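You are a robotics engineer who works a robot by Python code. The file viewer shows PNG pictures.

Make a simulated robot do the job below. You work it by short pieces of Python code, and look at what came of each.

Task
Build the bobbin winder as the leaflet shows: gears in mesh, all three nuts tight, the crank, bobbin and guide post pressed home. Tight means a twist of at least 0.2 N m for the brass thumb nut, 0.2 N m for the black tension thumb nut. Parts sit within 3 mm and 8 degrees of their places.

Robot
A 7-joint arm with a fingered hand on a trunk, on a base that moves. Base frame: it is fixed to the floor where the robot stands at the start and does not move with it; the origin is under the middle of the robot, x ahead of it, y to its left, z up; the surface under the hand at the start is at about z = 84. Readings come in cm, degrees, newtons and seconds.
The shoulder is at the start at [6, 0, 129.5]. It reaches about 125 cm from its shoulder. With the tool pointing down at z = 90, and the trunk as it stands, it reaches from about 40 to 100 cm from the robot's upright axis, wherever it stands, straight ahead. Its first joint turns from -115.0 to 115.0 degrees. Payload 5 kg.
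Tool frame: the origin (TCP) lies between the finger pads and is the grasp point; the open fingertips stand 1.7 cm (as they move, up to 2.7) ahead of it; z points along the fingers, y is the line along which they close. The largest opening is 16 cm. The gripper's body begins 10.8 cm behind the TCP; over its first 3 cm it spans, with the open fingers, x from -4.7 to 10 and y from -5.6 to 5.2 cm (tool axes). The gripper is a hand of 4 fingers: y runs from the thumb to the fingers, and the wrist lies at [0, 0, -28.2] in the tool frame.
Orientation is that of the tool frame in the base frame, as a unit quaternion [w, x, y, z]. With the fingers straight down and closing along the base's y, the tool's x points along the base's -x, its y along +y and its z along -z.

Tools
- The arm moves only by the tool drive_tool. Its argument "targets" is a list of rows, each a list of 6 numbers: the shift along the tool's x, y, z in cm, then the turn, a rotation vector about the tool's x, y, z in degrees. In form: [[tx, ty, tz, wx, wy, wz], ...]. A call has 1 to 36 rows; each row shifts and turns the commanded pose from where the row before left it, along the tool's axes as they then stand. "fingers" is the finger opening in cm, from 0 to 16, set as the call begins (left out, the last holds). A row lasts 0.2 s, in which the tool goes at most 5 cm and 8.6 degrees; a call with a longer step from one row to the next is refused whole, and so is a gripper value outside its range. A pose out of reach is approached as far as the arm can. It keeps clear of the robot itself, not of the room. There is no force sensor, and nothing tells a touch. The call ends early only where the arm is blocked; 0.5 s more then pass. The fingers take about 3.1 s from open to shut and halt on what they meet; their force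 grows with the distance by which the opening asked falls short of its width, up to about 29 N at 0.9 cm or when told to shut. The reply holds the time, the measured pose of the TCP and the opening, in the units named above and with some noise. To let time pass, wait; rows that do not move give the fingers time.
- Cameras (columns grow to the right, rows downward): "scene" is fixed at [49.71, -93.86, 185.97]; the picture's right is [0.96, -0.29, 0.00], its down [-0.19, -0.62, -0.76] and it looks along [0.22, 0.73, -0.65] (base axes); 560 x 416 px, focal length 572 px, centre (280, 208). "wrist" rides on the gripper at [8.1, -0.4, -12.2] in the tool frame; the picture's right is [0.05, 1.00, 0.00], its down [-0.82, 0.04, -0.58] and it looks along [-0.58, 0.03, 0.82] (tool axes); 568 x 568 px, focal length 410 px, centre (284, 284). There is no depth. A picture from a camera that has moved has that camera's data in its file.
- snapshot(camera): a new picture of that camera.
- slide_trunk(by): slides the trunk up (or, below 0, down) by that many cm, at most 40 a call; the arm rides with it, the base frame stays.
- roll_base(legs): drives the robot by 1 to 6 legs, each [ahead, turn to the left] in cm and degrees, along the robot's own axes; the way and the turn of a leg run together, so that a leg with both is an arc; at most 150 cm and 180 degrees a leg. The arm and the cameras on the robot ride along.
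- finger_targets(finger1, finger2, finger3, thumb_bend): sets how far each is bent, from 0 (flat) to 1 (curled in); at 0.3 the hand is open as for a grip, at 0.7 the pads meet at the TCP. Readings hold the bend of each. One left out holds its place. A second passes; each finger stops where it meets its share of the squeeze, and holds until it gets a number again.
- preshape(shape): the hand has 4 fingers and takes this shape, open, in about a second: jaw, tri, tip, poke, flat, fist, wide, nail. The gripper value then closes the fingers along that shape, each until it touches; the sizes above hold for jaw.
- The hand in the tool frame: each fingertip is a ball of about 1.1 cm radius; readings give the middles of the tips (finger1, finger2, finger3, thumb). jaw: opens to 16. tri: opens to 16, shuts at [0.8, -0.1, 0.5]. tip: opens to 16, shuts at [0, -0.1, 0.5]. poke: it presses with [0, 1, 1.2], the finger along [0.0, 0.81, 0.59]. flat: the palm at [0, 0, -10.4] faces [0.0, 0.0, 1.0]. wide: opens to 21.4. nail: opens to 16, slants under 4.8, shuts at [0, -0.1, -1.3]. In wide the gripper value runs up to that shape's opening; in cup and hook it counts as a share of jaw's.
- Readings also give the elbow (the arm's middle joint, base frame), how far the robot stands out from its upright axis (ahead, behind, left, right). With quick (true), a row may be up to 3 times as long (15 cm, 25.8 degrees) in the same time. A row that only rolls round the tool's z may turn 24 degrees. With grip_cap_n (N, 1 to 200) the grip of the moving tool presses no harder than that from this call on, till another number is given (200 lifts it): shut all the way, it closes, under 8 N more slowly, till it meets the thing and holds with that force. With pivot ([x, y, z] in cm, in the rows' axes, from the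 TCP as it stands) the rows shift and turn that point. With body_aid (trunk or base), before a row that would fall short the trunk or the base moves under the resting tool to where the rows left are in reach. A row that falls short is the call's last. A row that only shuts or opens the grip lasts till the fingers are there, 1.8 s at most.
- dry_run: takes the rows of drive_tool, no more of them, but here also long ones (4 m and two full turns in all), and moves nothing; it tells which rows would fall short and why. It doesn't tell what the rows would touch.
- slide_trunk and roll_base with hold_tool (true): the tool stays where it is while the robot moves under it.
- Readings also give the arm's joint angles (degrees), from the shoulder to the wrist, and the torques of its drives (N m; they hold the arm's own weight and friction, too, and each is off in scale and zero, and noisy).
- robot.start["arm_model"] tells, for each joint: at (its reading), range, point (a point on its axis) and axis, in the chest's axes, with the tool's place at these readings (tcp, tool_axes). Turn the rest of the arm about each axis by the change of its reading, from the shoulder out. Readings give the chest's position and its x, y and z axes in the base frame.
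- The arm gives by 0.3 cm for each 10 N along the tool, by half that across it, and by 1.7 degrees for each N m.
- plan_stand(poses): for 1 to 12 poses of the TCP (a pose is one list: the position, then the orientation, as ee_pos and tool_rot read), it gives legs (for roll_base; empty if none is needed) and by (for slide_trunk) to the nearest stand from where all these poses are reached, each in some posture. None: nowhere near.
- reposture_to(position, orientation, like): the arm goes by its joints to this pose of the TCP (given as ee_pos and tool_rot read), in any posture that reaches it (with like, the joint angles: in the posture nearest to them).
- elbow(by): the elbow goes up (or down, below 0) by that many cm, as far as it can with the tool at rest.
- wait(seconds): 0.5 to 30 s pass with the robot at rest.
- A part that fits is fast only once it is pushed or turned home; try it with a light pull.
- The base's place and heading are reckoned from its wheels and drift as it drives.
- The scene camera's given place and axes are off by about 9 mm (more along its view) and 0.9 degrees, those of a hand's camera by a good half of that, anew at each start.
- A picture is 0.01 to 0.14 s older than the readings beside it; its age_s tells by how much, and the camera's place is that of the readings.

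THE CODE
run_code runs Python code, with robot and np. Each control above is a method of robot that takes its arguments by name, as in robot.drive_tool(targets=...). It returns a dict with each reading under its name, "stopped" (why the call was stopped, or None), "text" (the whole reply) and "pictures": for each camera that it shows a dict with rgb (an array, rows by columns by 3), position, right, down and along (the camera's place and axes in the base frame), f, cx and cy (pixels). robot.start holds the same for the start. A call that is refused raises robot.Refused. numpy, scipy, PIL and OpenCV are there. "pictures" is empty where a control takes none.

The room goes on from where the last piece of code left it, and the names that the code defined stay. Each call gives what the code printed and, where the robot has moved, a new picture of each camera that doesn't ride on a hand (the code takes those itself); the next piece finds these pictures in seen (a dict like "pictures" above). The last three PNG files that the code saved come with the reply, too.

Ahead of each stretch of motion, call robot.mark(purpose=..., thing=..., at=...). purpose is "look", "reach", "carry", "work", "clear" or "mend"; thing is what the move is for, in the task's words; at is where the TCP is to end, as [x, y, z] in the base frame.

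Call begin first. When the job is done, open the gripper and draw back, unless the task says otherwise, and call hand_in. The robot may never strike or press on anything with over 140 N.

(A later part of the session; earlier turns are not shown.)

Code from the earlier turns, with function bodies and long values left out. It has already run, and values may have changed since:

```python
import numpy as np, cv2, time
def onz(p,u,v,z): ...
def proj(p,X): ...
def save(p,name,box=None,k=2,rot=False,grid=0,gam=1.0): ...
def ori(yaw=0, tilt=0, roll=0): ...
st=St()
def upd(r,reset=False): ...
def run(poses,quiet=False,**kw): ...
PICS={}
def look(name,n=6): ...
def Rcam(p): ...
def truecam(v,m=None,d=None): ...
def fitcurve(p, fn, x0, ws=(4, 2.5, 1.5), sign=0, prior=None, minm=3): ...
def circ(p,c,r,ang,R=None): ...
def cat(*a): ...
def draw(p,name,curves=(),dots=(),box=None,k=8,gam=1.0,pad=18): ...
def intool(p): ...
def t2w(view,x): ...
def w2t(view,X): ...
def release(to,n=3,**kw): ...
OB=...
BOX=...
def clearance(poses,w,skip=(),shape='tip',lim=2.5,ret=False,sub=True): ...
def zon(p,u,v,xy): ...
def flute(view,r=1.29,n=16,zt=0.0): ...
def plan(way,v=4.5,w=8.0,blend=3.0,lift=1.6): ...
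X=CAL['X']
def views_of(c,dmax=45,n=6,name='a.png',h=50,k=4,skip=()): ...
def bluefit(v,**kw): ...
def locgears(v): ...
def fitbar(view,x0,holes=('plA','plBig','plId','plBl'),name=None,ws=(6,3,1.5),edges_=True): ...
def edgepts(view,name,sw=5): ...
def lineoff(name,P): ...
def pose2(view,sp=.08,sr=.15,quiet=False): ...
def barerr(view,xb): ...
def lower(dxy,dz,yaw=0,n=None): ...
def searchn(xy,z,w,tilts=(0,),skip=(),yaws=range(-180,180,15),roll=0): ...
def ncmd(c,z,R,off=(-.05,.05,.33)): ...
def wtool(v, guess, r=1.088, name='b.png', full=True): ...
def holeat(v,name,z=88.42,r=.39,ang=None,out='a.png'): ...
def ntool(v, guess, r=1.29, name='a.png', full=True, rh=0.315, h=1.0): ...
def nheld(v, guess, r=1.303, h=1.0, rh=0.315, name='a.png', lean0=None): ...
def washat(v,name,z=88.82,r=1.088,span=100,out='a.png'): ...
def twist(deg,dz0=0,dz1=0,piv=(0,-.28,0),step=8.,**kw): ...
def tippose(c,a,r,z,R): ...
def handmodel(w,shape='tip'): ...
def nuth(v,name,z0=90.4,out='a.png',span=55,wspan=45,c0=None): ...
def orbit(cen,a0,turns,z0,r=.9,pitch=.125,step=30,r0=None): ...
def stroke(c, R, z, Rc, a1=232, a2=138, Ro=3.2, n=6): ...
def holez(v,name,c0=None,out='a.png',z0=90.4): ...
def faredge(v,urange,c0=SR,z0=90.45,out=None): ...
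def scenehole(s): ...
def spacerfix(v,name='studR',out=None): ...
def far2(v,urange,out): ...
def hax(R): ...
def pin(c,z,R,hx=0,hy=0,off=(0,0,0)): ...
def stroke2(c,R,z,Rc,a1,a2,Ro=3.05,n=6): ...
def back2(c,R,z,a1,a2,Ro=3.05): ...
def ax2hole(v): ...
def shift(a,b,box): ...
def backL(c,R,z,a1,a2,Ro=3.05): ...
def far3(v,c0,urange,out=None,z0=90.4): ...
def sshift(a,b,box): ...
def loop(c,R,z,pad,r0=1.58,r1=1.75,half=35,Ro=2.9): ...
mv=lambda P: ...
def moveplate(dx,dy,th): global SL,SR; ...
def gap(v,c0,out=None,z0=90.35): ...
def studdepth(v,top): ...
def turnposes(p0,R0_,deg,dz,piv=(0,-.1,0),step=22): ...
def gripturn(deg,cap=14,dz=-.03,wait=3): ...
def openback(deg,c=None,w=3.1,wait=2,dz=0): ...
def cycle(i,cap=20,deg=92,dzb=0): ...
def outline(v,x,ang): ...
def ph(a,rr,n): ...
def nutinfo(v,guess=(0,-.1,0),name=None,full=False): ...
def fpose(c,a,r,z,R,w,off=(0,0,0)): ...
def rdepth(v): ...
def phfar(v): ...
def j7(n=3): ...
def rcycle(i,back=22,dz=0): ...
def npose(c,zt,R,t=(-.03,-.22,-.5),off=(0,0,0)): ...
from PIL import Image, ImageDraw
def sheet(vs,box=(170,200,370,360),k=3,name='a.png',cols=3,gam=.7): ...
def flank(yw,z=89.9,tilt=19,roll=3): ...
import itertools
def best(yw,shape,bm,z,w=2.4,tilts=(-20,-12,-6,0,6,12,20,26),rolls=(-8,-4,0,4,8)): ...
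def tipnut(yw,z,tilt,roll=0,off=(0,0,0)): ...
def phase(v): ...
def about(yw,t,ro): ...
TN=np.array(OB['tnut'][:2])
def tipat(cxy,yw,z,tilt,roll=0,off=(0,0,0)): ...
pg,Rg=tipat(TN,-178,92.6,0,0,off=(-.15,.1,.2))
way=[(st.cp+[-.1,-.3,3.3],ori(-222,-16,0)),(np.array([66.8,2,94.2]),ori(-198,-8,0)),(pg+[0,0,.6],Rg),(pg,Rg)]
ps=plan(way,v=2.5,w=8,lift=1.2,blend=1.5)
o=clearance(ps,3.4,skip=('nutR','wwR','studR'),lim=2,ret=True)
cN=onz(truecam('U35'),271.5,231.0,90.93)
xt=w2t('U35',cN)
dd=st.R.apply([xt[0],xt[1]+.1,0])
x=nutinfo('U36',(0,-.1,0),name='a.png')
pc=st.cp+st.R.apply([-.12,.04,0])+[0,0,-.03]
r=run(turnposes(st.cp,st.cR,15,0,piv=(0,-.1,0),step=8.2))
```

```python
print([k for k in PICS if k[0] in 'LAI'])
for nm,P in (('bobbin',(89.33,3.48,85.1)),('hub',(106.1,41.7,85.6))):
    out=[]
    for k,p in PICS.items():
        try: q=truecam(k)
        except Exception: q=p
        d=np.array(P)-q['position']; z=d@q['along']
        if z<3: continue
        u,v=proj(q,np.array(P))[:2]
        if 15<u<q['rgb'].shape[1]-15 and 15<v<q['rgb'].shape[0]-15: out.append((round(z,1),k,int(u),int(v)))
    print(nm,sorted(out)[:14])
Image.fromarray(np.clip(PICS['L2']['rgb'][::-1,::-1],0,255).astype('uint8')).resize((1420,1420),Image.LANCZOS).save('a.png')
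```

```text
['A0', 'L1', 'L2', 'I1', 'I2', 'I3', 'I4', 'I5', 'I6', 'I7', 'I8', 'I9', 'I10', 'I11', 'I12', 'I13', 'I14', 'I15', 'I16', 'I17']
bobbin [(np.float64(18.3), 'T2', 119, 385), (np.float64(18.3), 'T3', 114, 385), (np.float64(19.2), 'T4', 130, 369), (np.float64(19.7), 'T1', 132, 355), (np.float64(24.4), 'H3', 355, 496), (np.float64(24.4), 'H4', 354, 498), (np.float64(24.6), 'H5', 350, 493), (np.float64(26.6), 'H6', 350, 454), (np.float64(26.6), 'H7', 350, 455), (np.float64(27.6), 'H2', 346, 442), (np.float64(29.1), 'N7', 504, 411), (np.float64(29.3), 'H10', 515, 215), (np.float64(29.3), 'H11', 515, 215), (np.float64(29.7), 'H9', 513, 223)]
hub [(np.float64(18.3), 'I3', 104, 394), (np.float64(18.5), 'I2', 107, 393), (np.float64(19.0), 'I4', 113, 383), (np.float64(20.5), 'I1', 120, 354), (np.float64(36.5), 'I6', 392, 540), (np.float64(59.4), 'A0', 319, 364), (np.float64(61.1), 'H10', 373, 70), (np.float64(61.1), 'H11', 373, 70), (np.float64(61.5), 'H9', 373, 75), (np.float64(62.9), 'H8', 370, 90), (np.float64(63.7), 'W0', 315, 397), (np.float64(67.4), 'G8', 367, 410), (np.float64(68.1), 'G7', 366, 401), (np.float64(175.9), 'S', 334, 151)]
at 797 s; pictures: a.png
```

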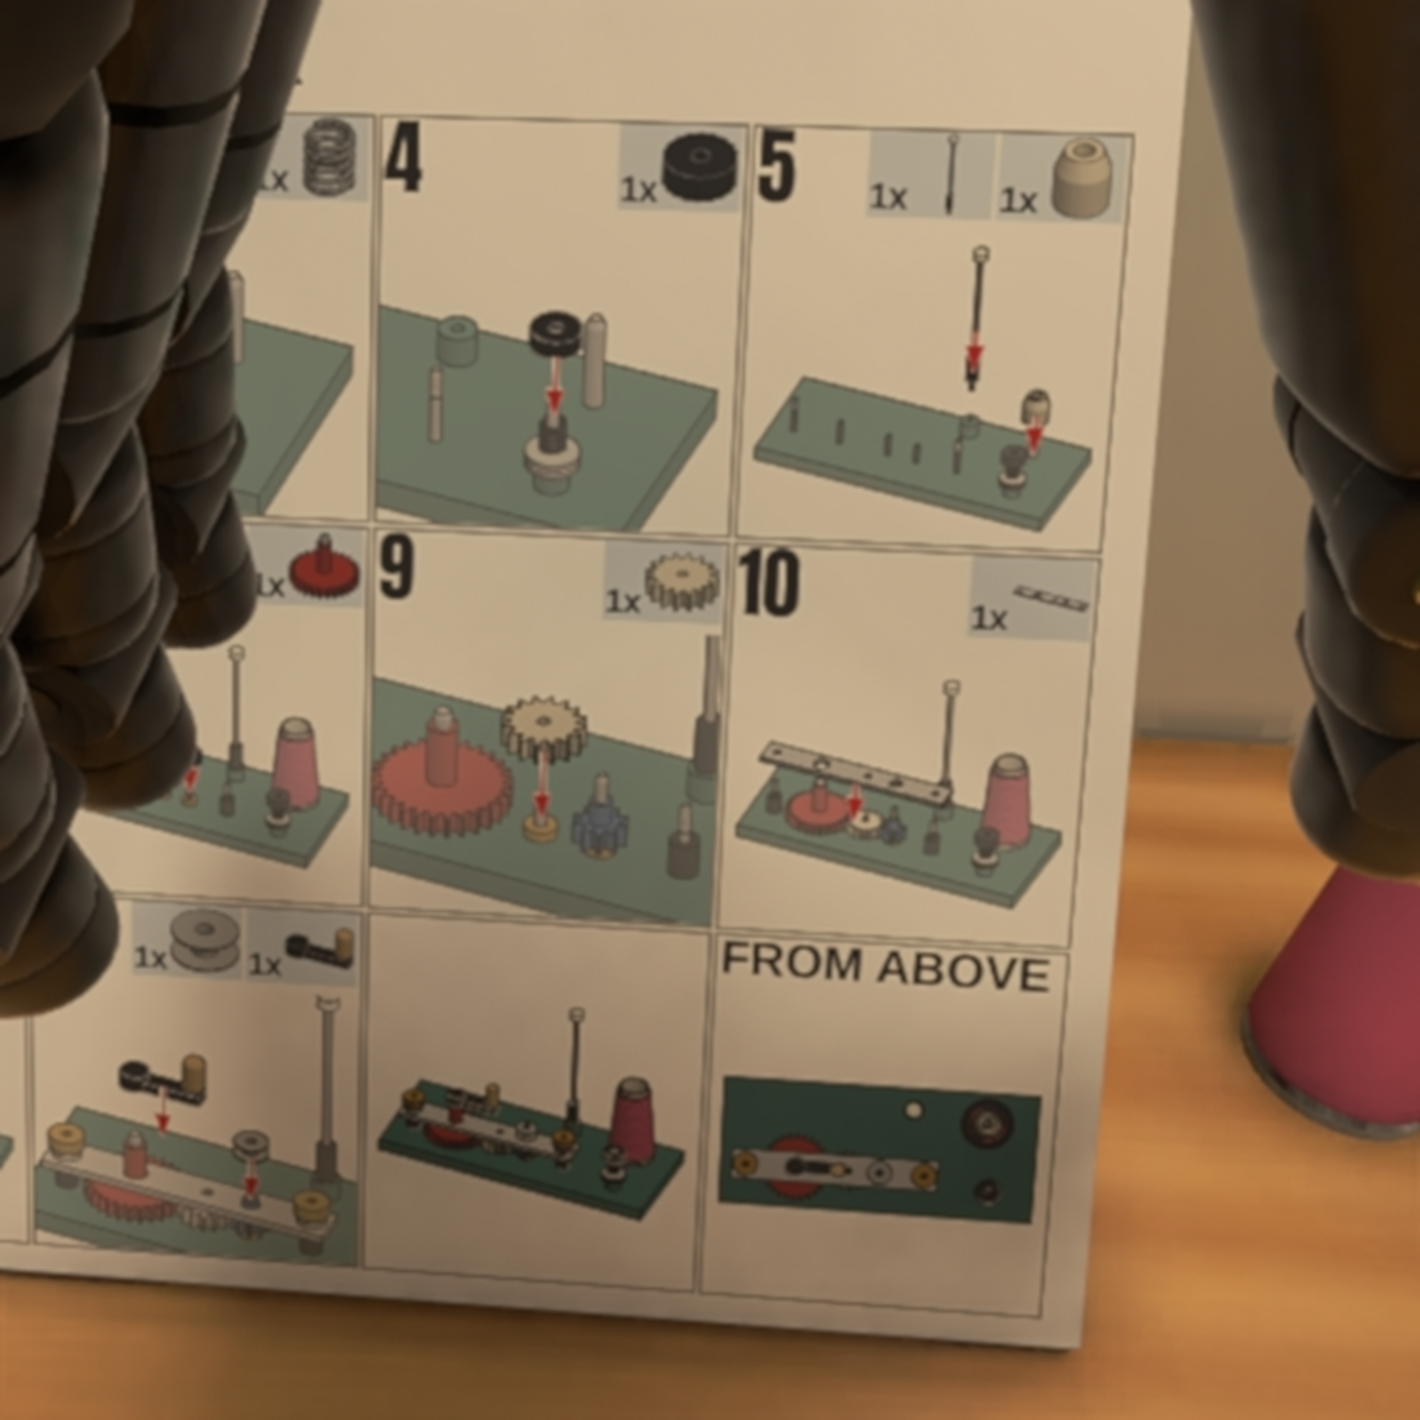

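```python
views_of(np.array([89.33,3.48,85.0]),name='a.png',h=45,k=5)
views_of(np.array([106.6,43.5,85.8]),name='b.png',h=100,k=3)
Image.fromarray(np.clip(PICS['A0']['rgb'],0,255).astype('uint8')).resize((1420,1420),Image.LANCZOS).save('c.png')
```

```text
[(18.4, 'T2'), (18.4, 'T3'), (19.3, 'T4'), (19.8, 'T1'), (24.5, 'H3'), (24.5, 'H4'), (24.7, 'H5'), (26.7, 'H6'), (26.7, 'H7'), (27.7, 'H2'), (29.4, 'H10'), (29.4, 'H11'), (29.7, 'H9'), (30.9, 'Q5'), (31.1, 'H8'), (31.5, 'T19'), (31.7, 'T18'), (32.2, 'U18'), (32.2, 'U19'), (32.2, 'U22'), (32.3, 'U21'), (32.8, 'H1'), (32.9, 'T17'), (32.9, 'U15'), (33.0, 'U10'), (33.0, 'U16'), (33.1, 'T73'), (33.1, 'U0'), (33.1, 'U9'), (33.2, 'U1'), (33.2, 'U3'), (33.3, 'U12'), (33.3, 'U13'), (33.4, 'Q4'), (33.4, 'U5'), (33.4, 'T16'), (33.5, 'U7'), (33.6, 'T65'), (33.8, 'T15'), (33.8, 'T66'), (33.8, 'T71a'), (33.9, 'T62'), (33.9, 'T70a'), (33.9, 'T72'), (34.0, 'Q3'), (34.3, 'T63'), (34.7, 'T61'), (34.8, 'T30'), (35.3, 'P9'), (35.3, 'P12'), (35.3, 'P13'), (35.3, 'P14'), (35.4, 'P11'), (35.5, 'P8'), (35.6, 'T51'), (35.6, 'T52'), (35.8, 'P10'), (35.8, 'T50'), (36.2, 'P7'), (36.5, 'T6'), (36.5, 'T41'), (36.5, 'T46a'), (36.6, 'T38'), (36.6, 'T40'), (36.6, 'T44a'), (36.6, 'T45a'), (36.6, 'T47a'), (36.6, 'T48a'), (36.6, 'T49a'), (36.7, 'T43a'), (36.9, 'P6'), (36.9, 'T25'), (37.2, 'T5'), (37.2, 'T37'), (38.7, 'T36'), (39.1, 'P5')]
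[(36.8, 'I6')]
at 797 s; pictures: a.png, b.png, c.png
```

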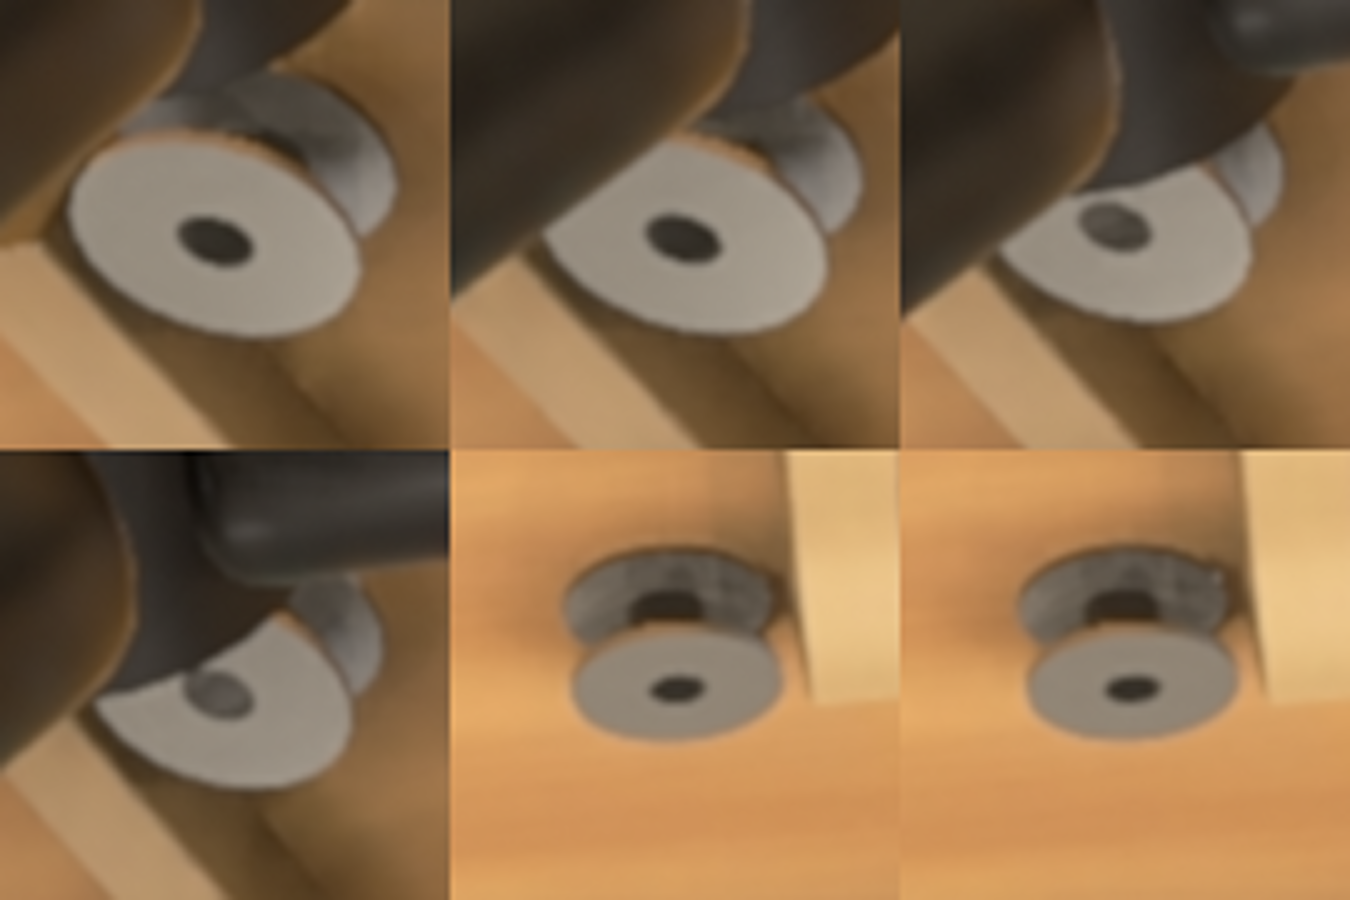

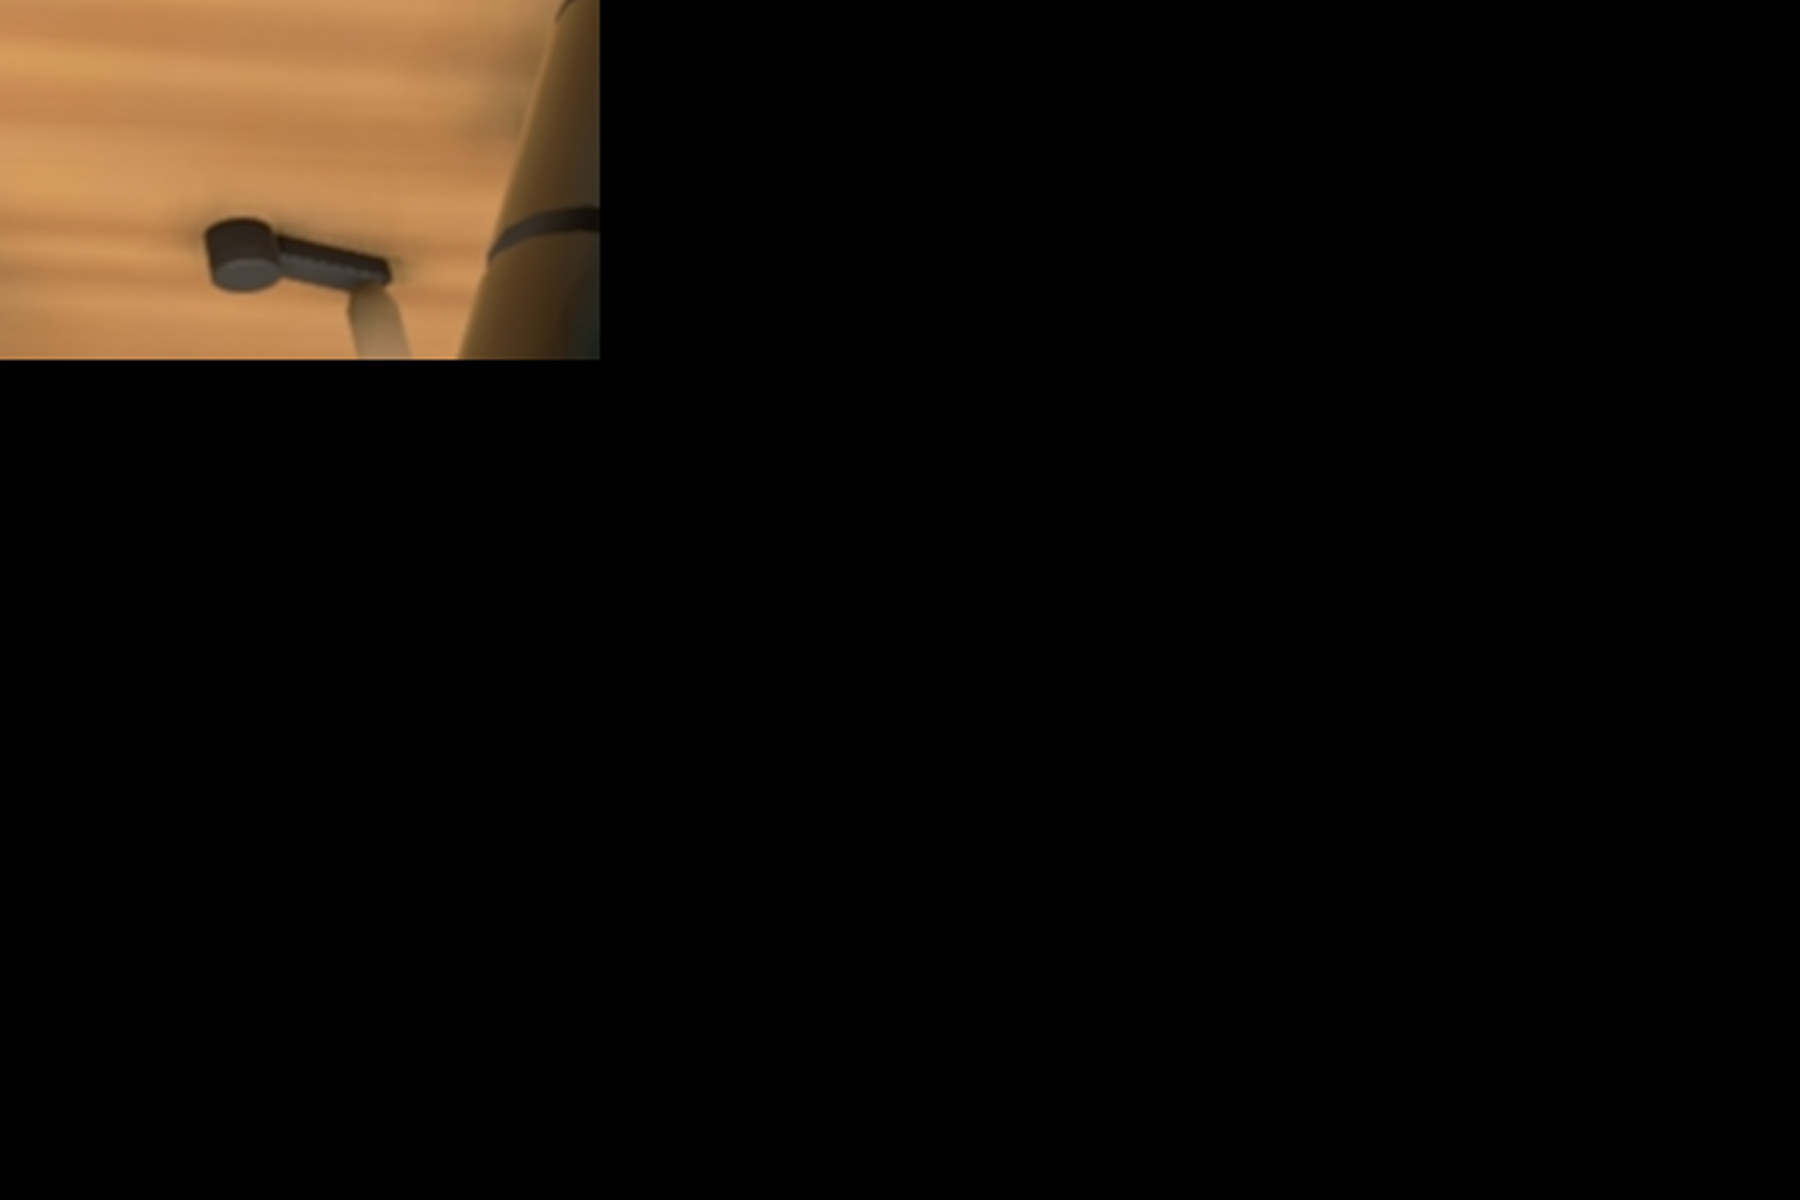

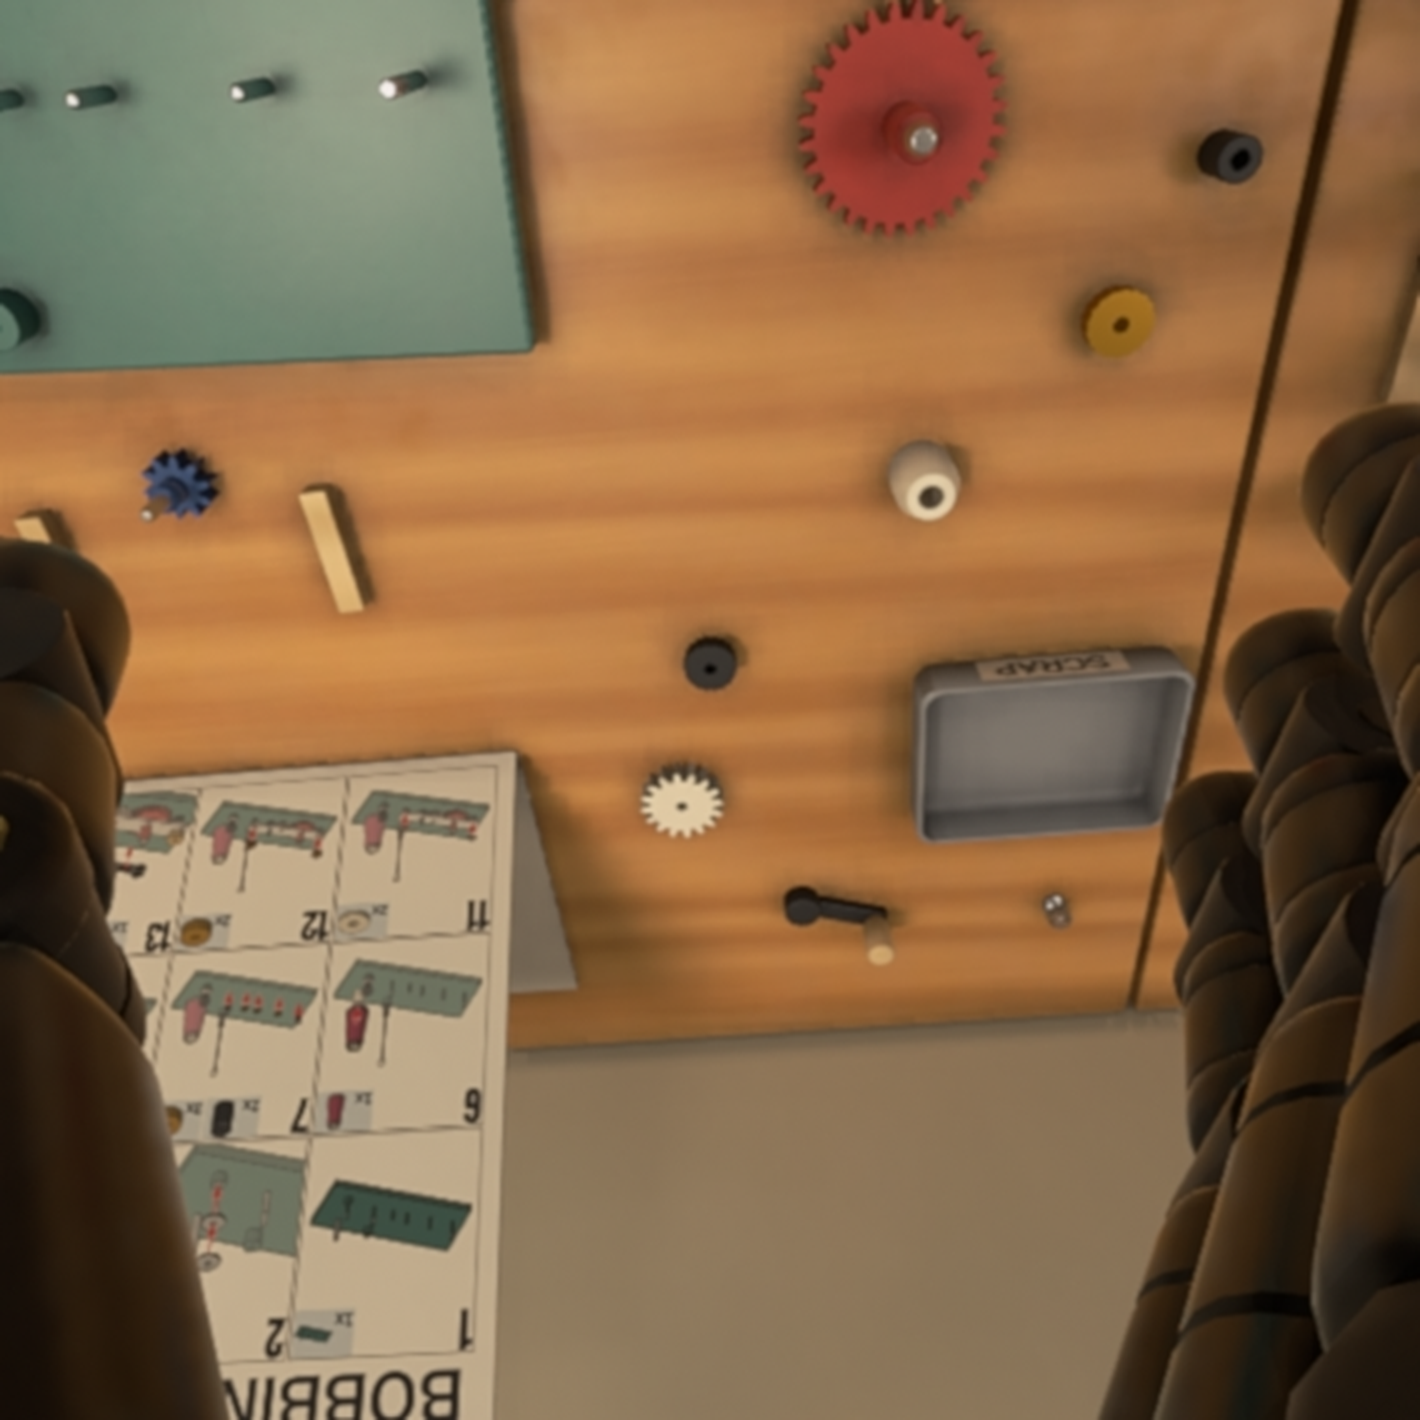

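```python
q=truecam('H3'); uv=proj(q,np.array([89.33,3.48,85.0])); u0,v0=int(uv[0]),int(uv[1])
save(PICS['H3'],'a.png',(u0-45,v0-110,u0+85,v0+30),7,grid=10,gam=.9)
A=np.arange(0,360,6)
for v in ('T2','H3','H6','H10'):
    q=truecam(v)
    fn=lambda x:cat(circ(q,np.array([x[0],x[1],85.12]),x[2],A))
    x,E,res=fitcurve(q,fn,[*onz(q,*proj(q,np.array([89.33,3.48,85.1]))[:2],85.12)[:2],1.2],ws=(4,2.5,1.5)); print(v,np.round(x,3),round(res,2))
A3=X['ax3f']; print(A3,X['ax1f'])
BT=(-.03,-.2,-.5)
def bestp(cxy,zt,yw,w,skip,tilts,rolls,top=3):
    out=[]
    for t,ro in itertools.product(tilts,rolls):
        o=clearance([npose(cxy,zt,ori(yw,t,ro),BT)],w,skip=skip,shape='nail',lim=9,ret=True)
        o=[(v,n) for v,n in o if not (n in('bridge','table') and v[1] in('ttip','ftip'))]
        out.append((o[0][0][0],t,ro,o[0][1],o[0][0][1]))
    return sorted(out,reverse=True)[:top]
for yw in list(range(-30,-101,-10))+list(range(-220,-281,-10)):
    print(yw,bestp(A3,89.75,yw,3.1,('blue','blueH','ax3','bobbin'),(-12,-6,0,6,12),(0,4,7)))
```

```text
T2 [89.26  3.58  1.29] 0.14
H3 [89.37  3.46  1.28] 0.18
H6 [89.36  3.45  1.29] 0.21
H10 [89.35  3.5   1.27] 0.16
[67.35 10.19 85.82] [66.68 19.05 85.82]
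-30 [(0.13, 6, 4, 'nutR', 'ttip'), (0.07, 0, 0, 'redG', 'idle'), (0.05, 6, 7, 'nutR', 'ttip')]
-40 [(0.77, 12, 7, 'nutR', 'ttip'), (0.71, 6, 7, 'nutR', 'ttip'), (0.67, 0, 4, 'nutR', 'ttip')]
-50 [(1.44, 12, 0, 'plate', 'idle'), (1.38, 12, 4, 'nutR', 'ttip'), (1.36, 6, 0, 'nutR', 'ttip')]
-60 [(1.78, 12, 4, 'blueG', 'ttip'), (1.78, 6, 4, 'nutR', 'ttip'), (1.68, 6, 7, 'blueG', 'ttip')]
-70 [(1.78, 12, 4, 'blueG', 'ttip'), (1.67, 12, 7, 'blueG', 'ttip'), (1.44, 12, 0, 'plate', 'idle')]
-80 [(0.75, 12, 4, 'post', 'idle'), (0.73, 12, 0, 'post', 'idle'), (0.69, 12, 7, 'post', 'idle')]
-90 [(-0.12, -12, 7, 'post', 'idle'), (-0.16, -12, 4, 'post', 'finger'), (-0.18, -12, 0, 'post', 'finger')]
-100 [(0.02, 0, 7, 'post', 'finger'), (-0.16, 0, 4, 'post', 'finger'), (-0.34, 0, 0, 'post', 'finger')]
-220 [(0.05, -12, 0, 'knob', 'cam'), (-0.05, 0, 0, 'knob', 'cam'), (-0.29, 6, 4, 'knob', 'cam')]
-230 [(0.98, -12, 0, 'knob', 'cam'), (0.9, -6, 0, 'knob', 'cam'), (0.74, 0, 0, 'knob', 'body')]
-240 [(1.84, -12, 0, 'idlerG', 'ttip'), (1.59, -6, 0, 'knob', 'body'), (1.28, -6, 4, 'knob', 'body')]
-250 [(1.95, -12, 0, 'blueG', 'ttip'), (1.8, -12, 4, 'blueG', 'ttip'), (1.48, -12, 7, 'knob', 'cam')]
-260 [(1.95, -12, 0, 'blueG', 'ttip'), (1.37, -12, 4, 'knob', 'body'), (1.14, -6, 0, 'knob', 'body')]
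-270 [(1.52, -12, 0, 'post', 'thumb'), (1.07, -6, 0, 'post', 'thumb'), (0.93, -12, 4, 'knob', 'body')]
-280 [(0.35, -12, 0, 'post', 'thumb'), (0.16, -12, 4, 'post', 'thumb'), (0.03, -12, 7, 'knob', 'body')]
at 797 s; pictures: a.png
```

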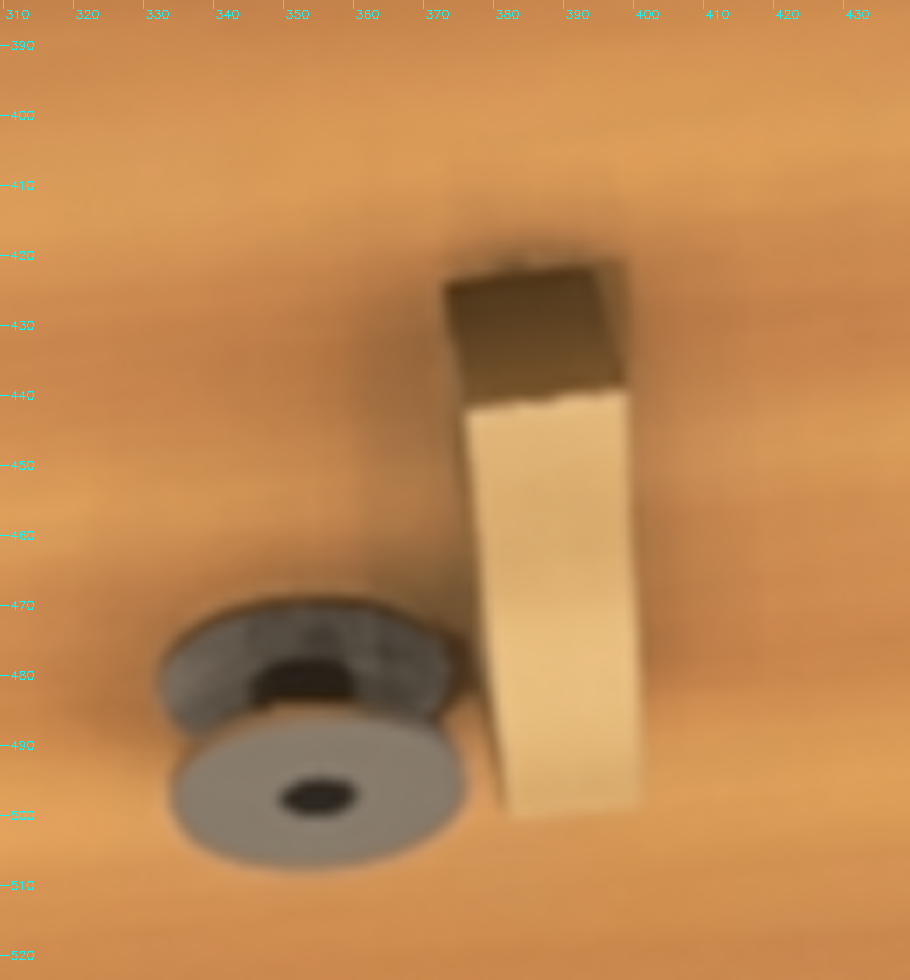

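```python
q=truecam('H3'); foot=onz(q,373,424.3,84.05); zt=zon(q,376,442,foot); print(foot,zt)
Cn=np.array([onz(q,u,v,zt) for u,v in ((376,442),(399,439),(401.5,498.5),(382.5,500.5))]); print(np.round(Cn,2))
ax=(Cn[2]+Cn[3]-Cn[0]-Cn[1])/2; BOX['batten2']=(list(Cn.mean(0)[:2]),[np.linalg.norm(ax)/2,.62],float(np.degrees(np.arctan2(ax[1],ax[0]))),float(zt)); print(BOX['batten2'])
BB=np.array([89.32,3.5,85.12]); OB['bobbin']=(89.32,3.5,1.29,85.12)
for yw in range(-205,-256,-10):
    print(yw)
    for t,ro in [(0,0),(0,5),(6,4),(6,7),(-6,5)]:
        o=clearance([npose(BB,85.12,ori(yw,t,ro),BT)],3.3,skip=('bobbin',),shape='nail',lim=3,ret=True); print('   ',t,ro,[(n,*v[:2]) for v,n in o])
```

```text
[83.85  4.23 84.05] 85.11315373657617
[[83.86  4.2  85.11]
 [83.64  5.35 85.11]
 [89.65  6.26 85.11]
 [89.85  5.15 85.11]]
([np.float64(86.75176089306865), np.float64(5.239027245068497)], [np.float64(3.0358020334359925), 0.62], 8.805745673789456, 85.11315373657617)
-205
    0 0 [('table', -1.01, 'idle'), ('batten2', -0.06, 'ttip'), ('plate', 2.56, 'idle')]
    0 5 [('batten2', -0.2, 'ttip'), ('table', -0.17, 'idle'), ('plate', 2.83, 'idle')]
    6 4 [('table', -0.65, 'idle'), ('batten2', -0.13, 'ttip'), ('plate', 2.91, 'idle')]
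    6 7 [('batten2', -0.21, 'ttip'), ('table', -0.15, 'idle')]
    -6 5 [('table', -0.48, 'idle'), ('batten2', -0.24, 'ttip'), ('plate', 2.54, 'idle')]
-215
    0 0 [('table', -1.01, 'idle'), ('batten2', 0.21, 'ttip'), ('plate', 0.61, 'idle')]
    0 5 [('table', -0.17, 'idle'), ('batten2', 0.12, 'ttip'), ('plate', 1.18, 'idle')]
    6 4 [('table', -0.65, 'idle'), ('batten2', 0.18, 'ttip'), ('plate', 1.34, 'idle')]
    6 7 [('table', -0.15, 'idle'), ('batten2', 0.12, 'ttip'), ('plate', 1.76, 'idle')]
    -6 5 [('table', -0.48, 'idle'), ('batten2', 0.08, 'ttip'), ('plate', 0.87, 'idle')]
-225
    0 0 [('table', -1.01, 'idle'), ('plate', -0.5, 'idle'), ('batten2', 0.47, 'ttip'), ('cone0', 1.34, 'idle'), ('cone1', 1.54, 'idle'), ('cone2', 1.74, 'idle'), ('cone3', 2.24, 'idle')]
    0 5 [('table', -0.17, 'idle'), ('batten2', 0.41, 'ttip'), ('plate', 0.47, 'idle'), ('cone0', 1.36, 'idle'), ('cone1', 1.56, 'idle'), ('cone2', 1.76, 'idle'), ('cone3', 2.26, 'idle')]
    6 4 [('table', -0.65, 'idle'), ('batten2', 0.45, 'ttip'), ('plate', 0.53, 'idle'), ('cone0', 1.56, 'idle'), ('cone1', 1.76, 'idle'), ('cone2', 1.96, 'idle'), ('cone3', 2.46, 'idle')]
    6 7 [('table', -0.15, 'idle'), ('batten2', 0.42, 'ttip'), ('plate', 0.81, 'idle'), ('cone0', 1.64, 'idle'), ('cone1', 1.84, 'idle'), ('cone2', 2.04, 'idle'), ('cone3', 2.54, 'idle')]
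    -6 5 [('table', -0.48, 'idle'), ('plate', 0.12, 'idle'), ('batten2', 0.37, 'ttip'), ('cone0', 1.17, 'idle'), ('cone1', 1.37, 'idle'), ('cone2', 1.57, 'idle'), ('cone3', 2.07, 'idle')]
-235
    0 0 [('table', -1.01, 'idle'), ('plate', -0.73, 'idle'), ('cone0', -0.54, 'idle'), ('cone1', -0.34, 'idle'), ('cone2', -0.14, 'idle'), ('cone3', 0.36, 'idle'), ('batten2', 0.71, 'ttip')]
    0 5 [('cone0', -0.46, 'idle'), ('cone1', -0.26, 'idle'), ('plate', -0.22, 'idle'), ('table', -0.17, 'idle'), ('cone2', -0.06, 'idle'), ('cone3', 0.44, 'idle'), ('batten2', 0.66, 'ttip')]
    6 4 [('table', -0.65, 'idle'), ('cone0', -0.32, 'idle'), ('plate', -0.16, 'idle'), ('cone1', -0.12, 'idle'), ('cone2', 0.08, 'idle'), ('cone3', 0.58, 'idle'), ('batten2', 0.7, 'ttip'), ('leaflet', 2.95, 'thumb')]
    6 7 [('cone0', -0.2, 'idle'), ('table', -0.15, 'idle'), ('cone1', 0.0, 'idle'), ('cone2', 0.2, 'idle'), ('plate', 0.23, 'idle'), ('batten2', 0.67, 'ttip'), ('cone3', 0.7, 'idle'), ('leaflet', 2.62, 'thumb')]
    -6 5 [('cone0', -0.62, 'idle'), ('table', -0.48, 'idle'), ('cone1', -0.42, 'idle'), ('plate', -0.29, 'idle'), ('cone2', -0.22, 'idle'), ('cone3', 0.28, 'idle'), ('batten2', 0.62, 'ttip')]
-245
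    0 0 [('cone0', -1.17, 'idle'), ('table', -1.01, 'idle'), ('cone1', -0.97, 'idle'), ('cone2', -0.77, 'idle'), ('plate', -0.73, 'idle'), ('cone3', -0.27, 'idle'), ('batten2', 0.97, 'ttip')]
    0 5 [('cone0', -1.04, 'idle'), ('cone1', -0.84, 'idle'), ('cone2', -0.64, 'idle'), ('plate', -0.57, 'idle'), ('table', -0.17, 'idle'), ('cone3', -0.14, 'idle'), ('batten2', 0.93, 'ttip'), ('leaflet', 2.62, 'thumb')]
    6 4 [('cone0', -1.06, 'idle'), ('cone1', -0.86, 'idle'), ('cone2', -0.66, 'idle'), ('table', -0.65, 'idle'), ('plate', -0.49, 'idle'), ('cone3', -0.16, 'idle'), ('batten2', 0.98, 'ttip'), ('leaflet', 2.62, 'thumb')]
    6 7 [('cone0', -0.95, 'idle'), ('cone1', -0.75, 'idle'), ('cone2', -0.55, 'idle'), ('table', -0.15, 'idle'), ('cone3', -0.05, 'idle'), ('plate', -0.01, 'idle'), ('batten2', 0.95, 'ttip'), ('leaflet', 2.27, 'thumb')]
    -6 5 [('cone0', -1.04, 'idle'), ('cone1', -0.84, 'idle'), ('plate', -0.65, 'idle'), ('cone2', -0.64, 'idle'), ('table', -0.48, 'idle'), ('cone3', -0.14, 'idle'), ('batten2', 0.89, 'ttip'), ('leaflet', 2.71, 'thumb')]
-255
    0 0 [('table', -1.01, 'idle'), ('plate', -0.73, 'idle'), ('cone0', 0.12, 'idle'), ('cone1', 0.32, 'idle'), ('cone2', 0.52, 'idle'), ('batten2', 0.89, 'ftip'), ('cone3', 1.02, 'idle'), ('socket', 2.4, 'idle')]
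    0 5 [('plate', -0.58, 'idle'), ('table', -0.17, 'idle'), ('cone0', 0.22, 'idle'), ('cone1', 0.42, 'idle'), ('cone2', 0.62, 'idle'), ('batten2', 0.99, 'ftip'), ('cone3', 1.12, 'idle'), ('leaflet', 2.41, 'thumb'), ('socket', 2.42, 'idle')]
    6 4 [('table', -0.65, 'idle'), ('plate', -0.52, 'idle'), ('cone0', 0.06, 'idle'), ('cone1', 0.26, 'idle'), ('cone2', 0.46, 'idle'), ('cone3', 0.96, 'idle'), ('batten2', 1.05, 'ftip'), ('leaflet', 2.48, 'thumb'), ('socket', 2.61, 'idle')]
    6 7 [('table', -0.15, 'idle'), ('plate', -0.03, 'idle'), ('cone0', 0.11, 'idle'), ('cone1', 0.31, 'idle'), ('cone2', 0.51, 'idle'), ('cone3', 1.01, 'idle'), ('batten2', 1.13, 'ftip'), ('leaflet', 2.11, 'thumb'), ('socket', 2.72, 'idle')]
    -6 5 [('plate', -0.66, 'idle'), ('table', -0.48, 'idle'), ('cone0', 0.35, 'idle'), ('cone1', 0.55, 'idle'), ('cone2', 0.75, 'idle'), ('batten2', 0.9, 'ftip'), ('cone3', 1.25, 'idle'), ('socket', 2.23, 'idle'), ('leaflet', 2.44, 'thumb'), ('sleeve', 2.85, 'idle')]
at 797 s; pictures: none, as the robot has not moved
```

```python
RB=ori(-225,3,6); RP=ori(-62,3,6)
clearance([npose(A3,z,RP,BT) for z in (93,89.75)],3.1,skip=('blue','blueH','ax3','bobbin'),shape='nail',lim=2)
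pb=npose(BB,87.6,RB,BT,off=(-.1,.1,.2))[0]
wayA=[(st.cp+[0,-.3,4.5],None),(np.array([70,-9,97.]),ori(-213,0,1)),(np.array([81,-12.5,96.]),ori(-217,1,3))]
A=plan(wayA,v=4.2,w=8,lift=1.2,blend=2.5); o=clearance(A,3.4,skip=('tnut','tstud'),lim=2.5,ret=True); print(o); assert o[0][0][0]>1
for sh in ('tip','nail'): clearance(A[-1:],16,shape=sh,lim=5)
robot.mark(purpose='clear',thing='black tension thumb nut',at=[float(v) for v in wayA[0][0]])
r=release(3.4,1); print(r['grip_width'],r['joint torques'])
robot.mark(purpose='reach',thing='bobbin',at=[89.3,3.5,84.7])
run(A)
upd(robot.preshape(shape='nail'))
wayB=[(np.array([87.5,-2,94.]),ori(-222,2,5)),(pb+[0,-.3,3],RB),(pb,RB)]
B=plan(wayB,v=2.0,w=8,lift=0,blend=1.5); print(len(B))
clearance(B[:6],16,shape='nail',lim=3); o=clearance(B[6:],6,shape='nail',lim=2.5,ret=True); print(o); assert o[0][0][0]>.8
run(B,fingers=3.3,grip_cap_n=6)
look('V1'); save(PICS['V1'],'a.png',k=2,grid=50); print(st.r['fingertips'])
```

```text
clear 2 [('bridge', 0.89, 'ttip', 1), ('knob', 1.17, 'idle', 0), ('post', 1.55, 'idle', 0), ('blueG', 1.72, 'ttip', 1), ('nutR', 1.83, 'ttip', 1)]
[((1.48, 'ttip', 3), 'cone2'), ((1.65, 'ttip', 4), 'cone3'), ((1.82, 'ttip', 0), 'nutR'), ((2.08, 'ftip', 0), 'discs'), ((2.4, 'ttip', 0), 'cone1')]
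clear 1 []
clear 1 []
3.48 [-4.12, -31.05, -4.32, -9.36, -0.04, -0.05, -0.49]
t 801.0 p [81.21, -12.85, 95.88] cmd-p [-0.21  0.35  0.12] dR [0.12 0.03 0.  ] grip 3.25 stopped None
  j [-16.4, 42.6, -37.7, 95.6, 27.4, 53.9, 95.9] tq [-4.06, -40.99, -6.52, -12.87, -0.11, -0.21, -0.6]
13
clear 6 []
[((1.55, 'idle', 6), 'cone1'), ((1.75, 'idle', 6), 'cone2'), ((1.79, 'idle', 6), 'cone0'), ((2.25, 'idle', 6), 'cone3'), ((2.43, 'idle', 6), 'plate')]
t 805.0 p [89.07, 3.44, 87.29] cmd-p [-0.02 -0.02  0.03] dR [ 0.19  0.3  -0.26] grip 3.59 stopped None
  j [-24.7, 56.8, -36.0, 80.2, 31.9, 60.0, 116.9] tq [-3.44, -48.64, -8.78, -11.81, -0.16, -0.16, -0.56]
[[2.99, 12.0, -1.02], [-0.01, 2.74, -1.18], [-2.99, 12.39, -1.48], [0.0, -3.42, -1.43]]
at 805 s; pictures: scene, a.png
```

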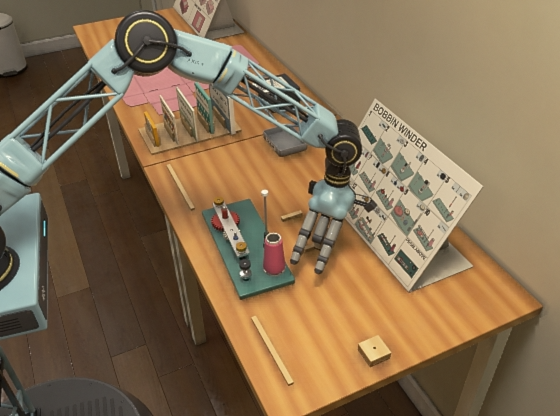

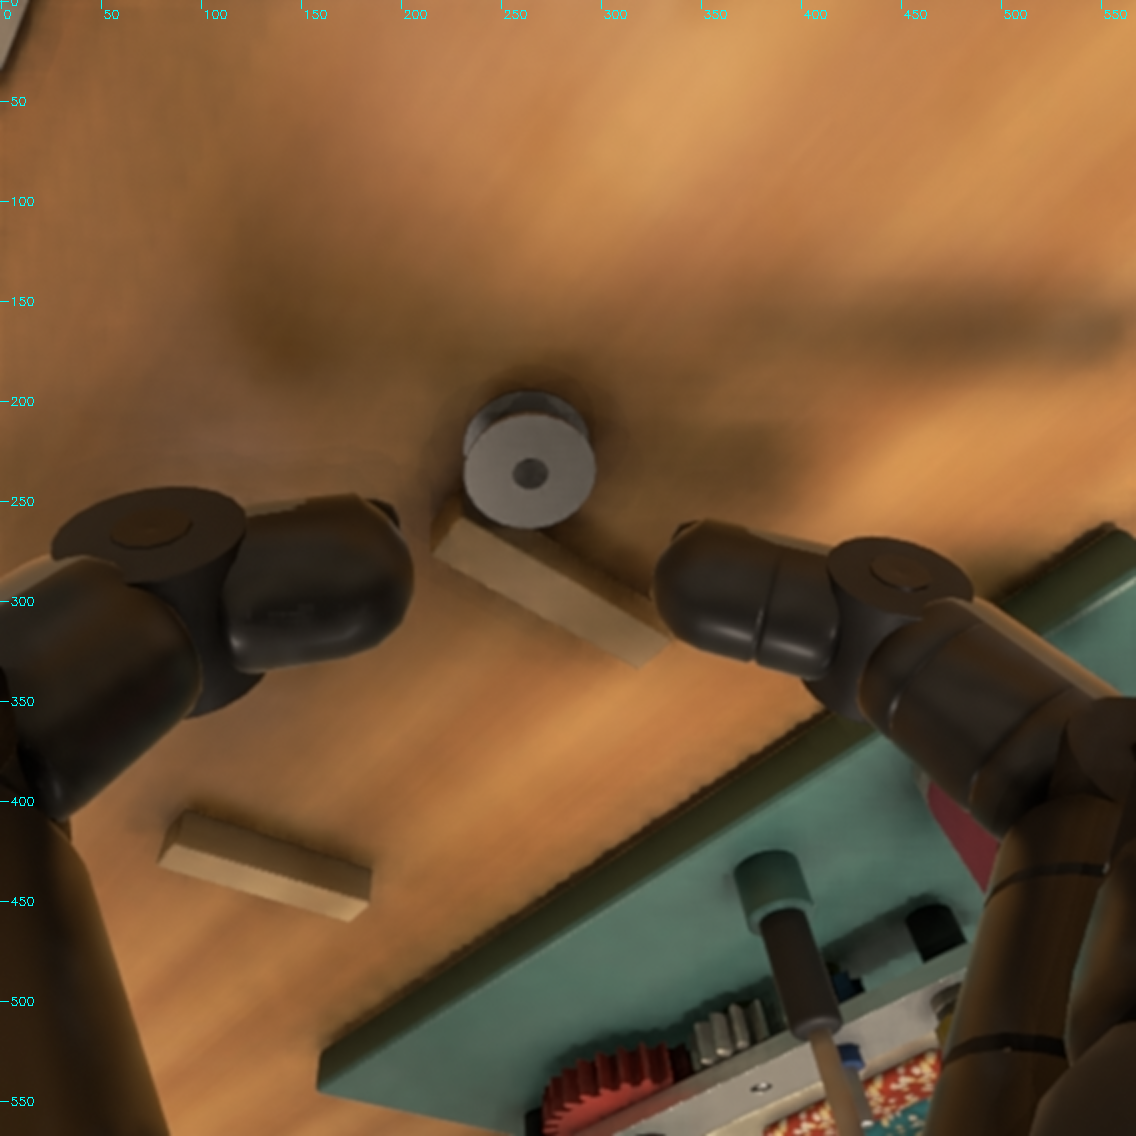

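```python
def bobfit(v,c0,name='a.png',zb=84.05):
    q=truecam(v); a0=np.degrees(np.arctan2(*(q['position']-c0)[1::-1]))
    fn=lambda x:cat(circ(q,np.array([x[0],x[1],x[2]]),x[3],np.arange(0,360,5)),circ(q,np.array([x[0],x[1],zb+.05]),x[3],a0+np.arange(-60,61,5)),circ(q,np.array([x[0],x[1],x[2]]),x[4],np.arange(0,360,15)))
    x,E,res=fitcurve(q,fn,[*c0[:3],1.28,.33],ws=(5,3,1.5)); print(v,np.round(x,3),round(res,2),'tool',w2t(v,x[:3]))
    if name: draw(q,name,[fn(x)[0]],[E],k=8,pad=25,gam=.7)
    return x
c0=onz(truecam('V1'),264.5,236,85.12); xb=bobfit('V1',c0)
q=truecam('V1'); print([np.round(onz(q,u,v,85.11),2) for u,v in ((232,256),(215,276),(319,333))])
```

```text
V1 [89.29  3.46 85.04  1.28  0.34] 0.11 tool [ 0.12 -0.43  2.09]
[array([89.59,  4.97, 85.11]), array([89.39,  6.16, 85.11]), array([83.59,  5.24, 85.11])]
at 805 s; pictures: a.png
```

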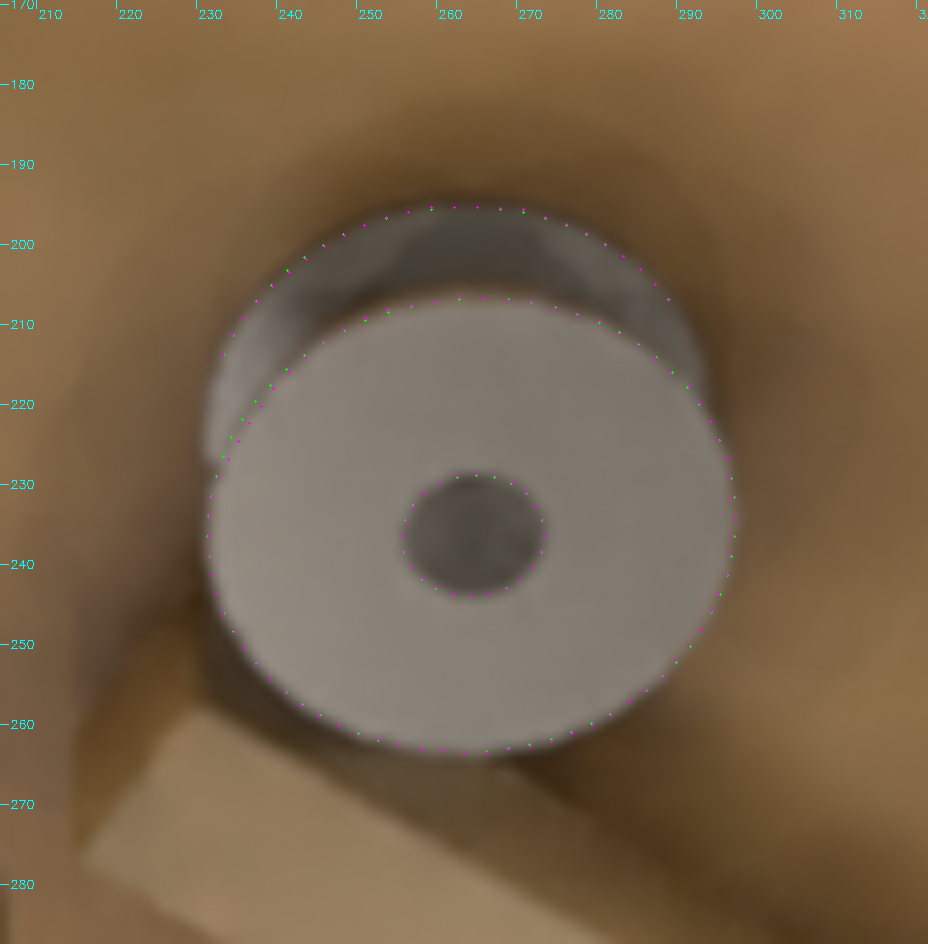

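```python
BB=xb[:3].copy(); dd=BB-st.R.apply(BT)-st.p; print(dd)
lower(dd[:2]*.8,dd[2]+.08)
def btool(v,guess,name='a.png',full=True,r=1.28):
    q=intool(PICS[v]); Rl=(Rcam(truecam(v))*Rcam(q).inv()).inv(); a0=np.degrees(np.arctan2(*Rl.inv().apply([1,0,0])[1::-1]))
    ang=np.arange(0,360,5) if full else a0+np.r_[np.arange(-45,46,3),180+np.arange(-32,33,3)]
    fn=lambda x:cat(circ(q,x,r,ang,Rl),circ(q,x,.34,np.arange(0,360,12),Rl))
    x,E,res=fitcurve(q,fn,guess,ws=(7,3,1.5),prior=lambda x:[(x[2]-guess[2])*3]); print('bobbin',v,'tool',np.round(x,2),'res',round(res,2),'world',np.round(t2w(v,x),2))
    if name: draw(q,name,[fn(x)[0]],[E],k=6,pad=45,gam=.7)
    return x
look('V2'); x=btool('V2',w2t('V2',BB)); print(st.r['fingertips'])
```

```text
[ 0.05 -0.16 -2.73]
t 806.6 p [89.14, 3.18, 84.59] cmd-p [-0.05  0.11  0.09] dR [ 0.19  0.3  -0.26] grip 3.39 stopped None
  j [-24.1, 58.6, -35.1, 80.2, 32.7, 58.2, 116.5] tq [-3.7, -49.59, -8.19, -10.81, -0.16, -0.11, -0.69]
bobbin V2 tool [-0.11 -0.3  -0.55] res 0.11 world [89.34  3.44 85.16]
[[2.99, 12.55, -1.53], [-0.01, 2.74, -1.18], [-2.94, 12.31, -1.37], [-0.04, -2.94, -1.4]]
at 807 s; pictures: scene, a.png
```

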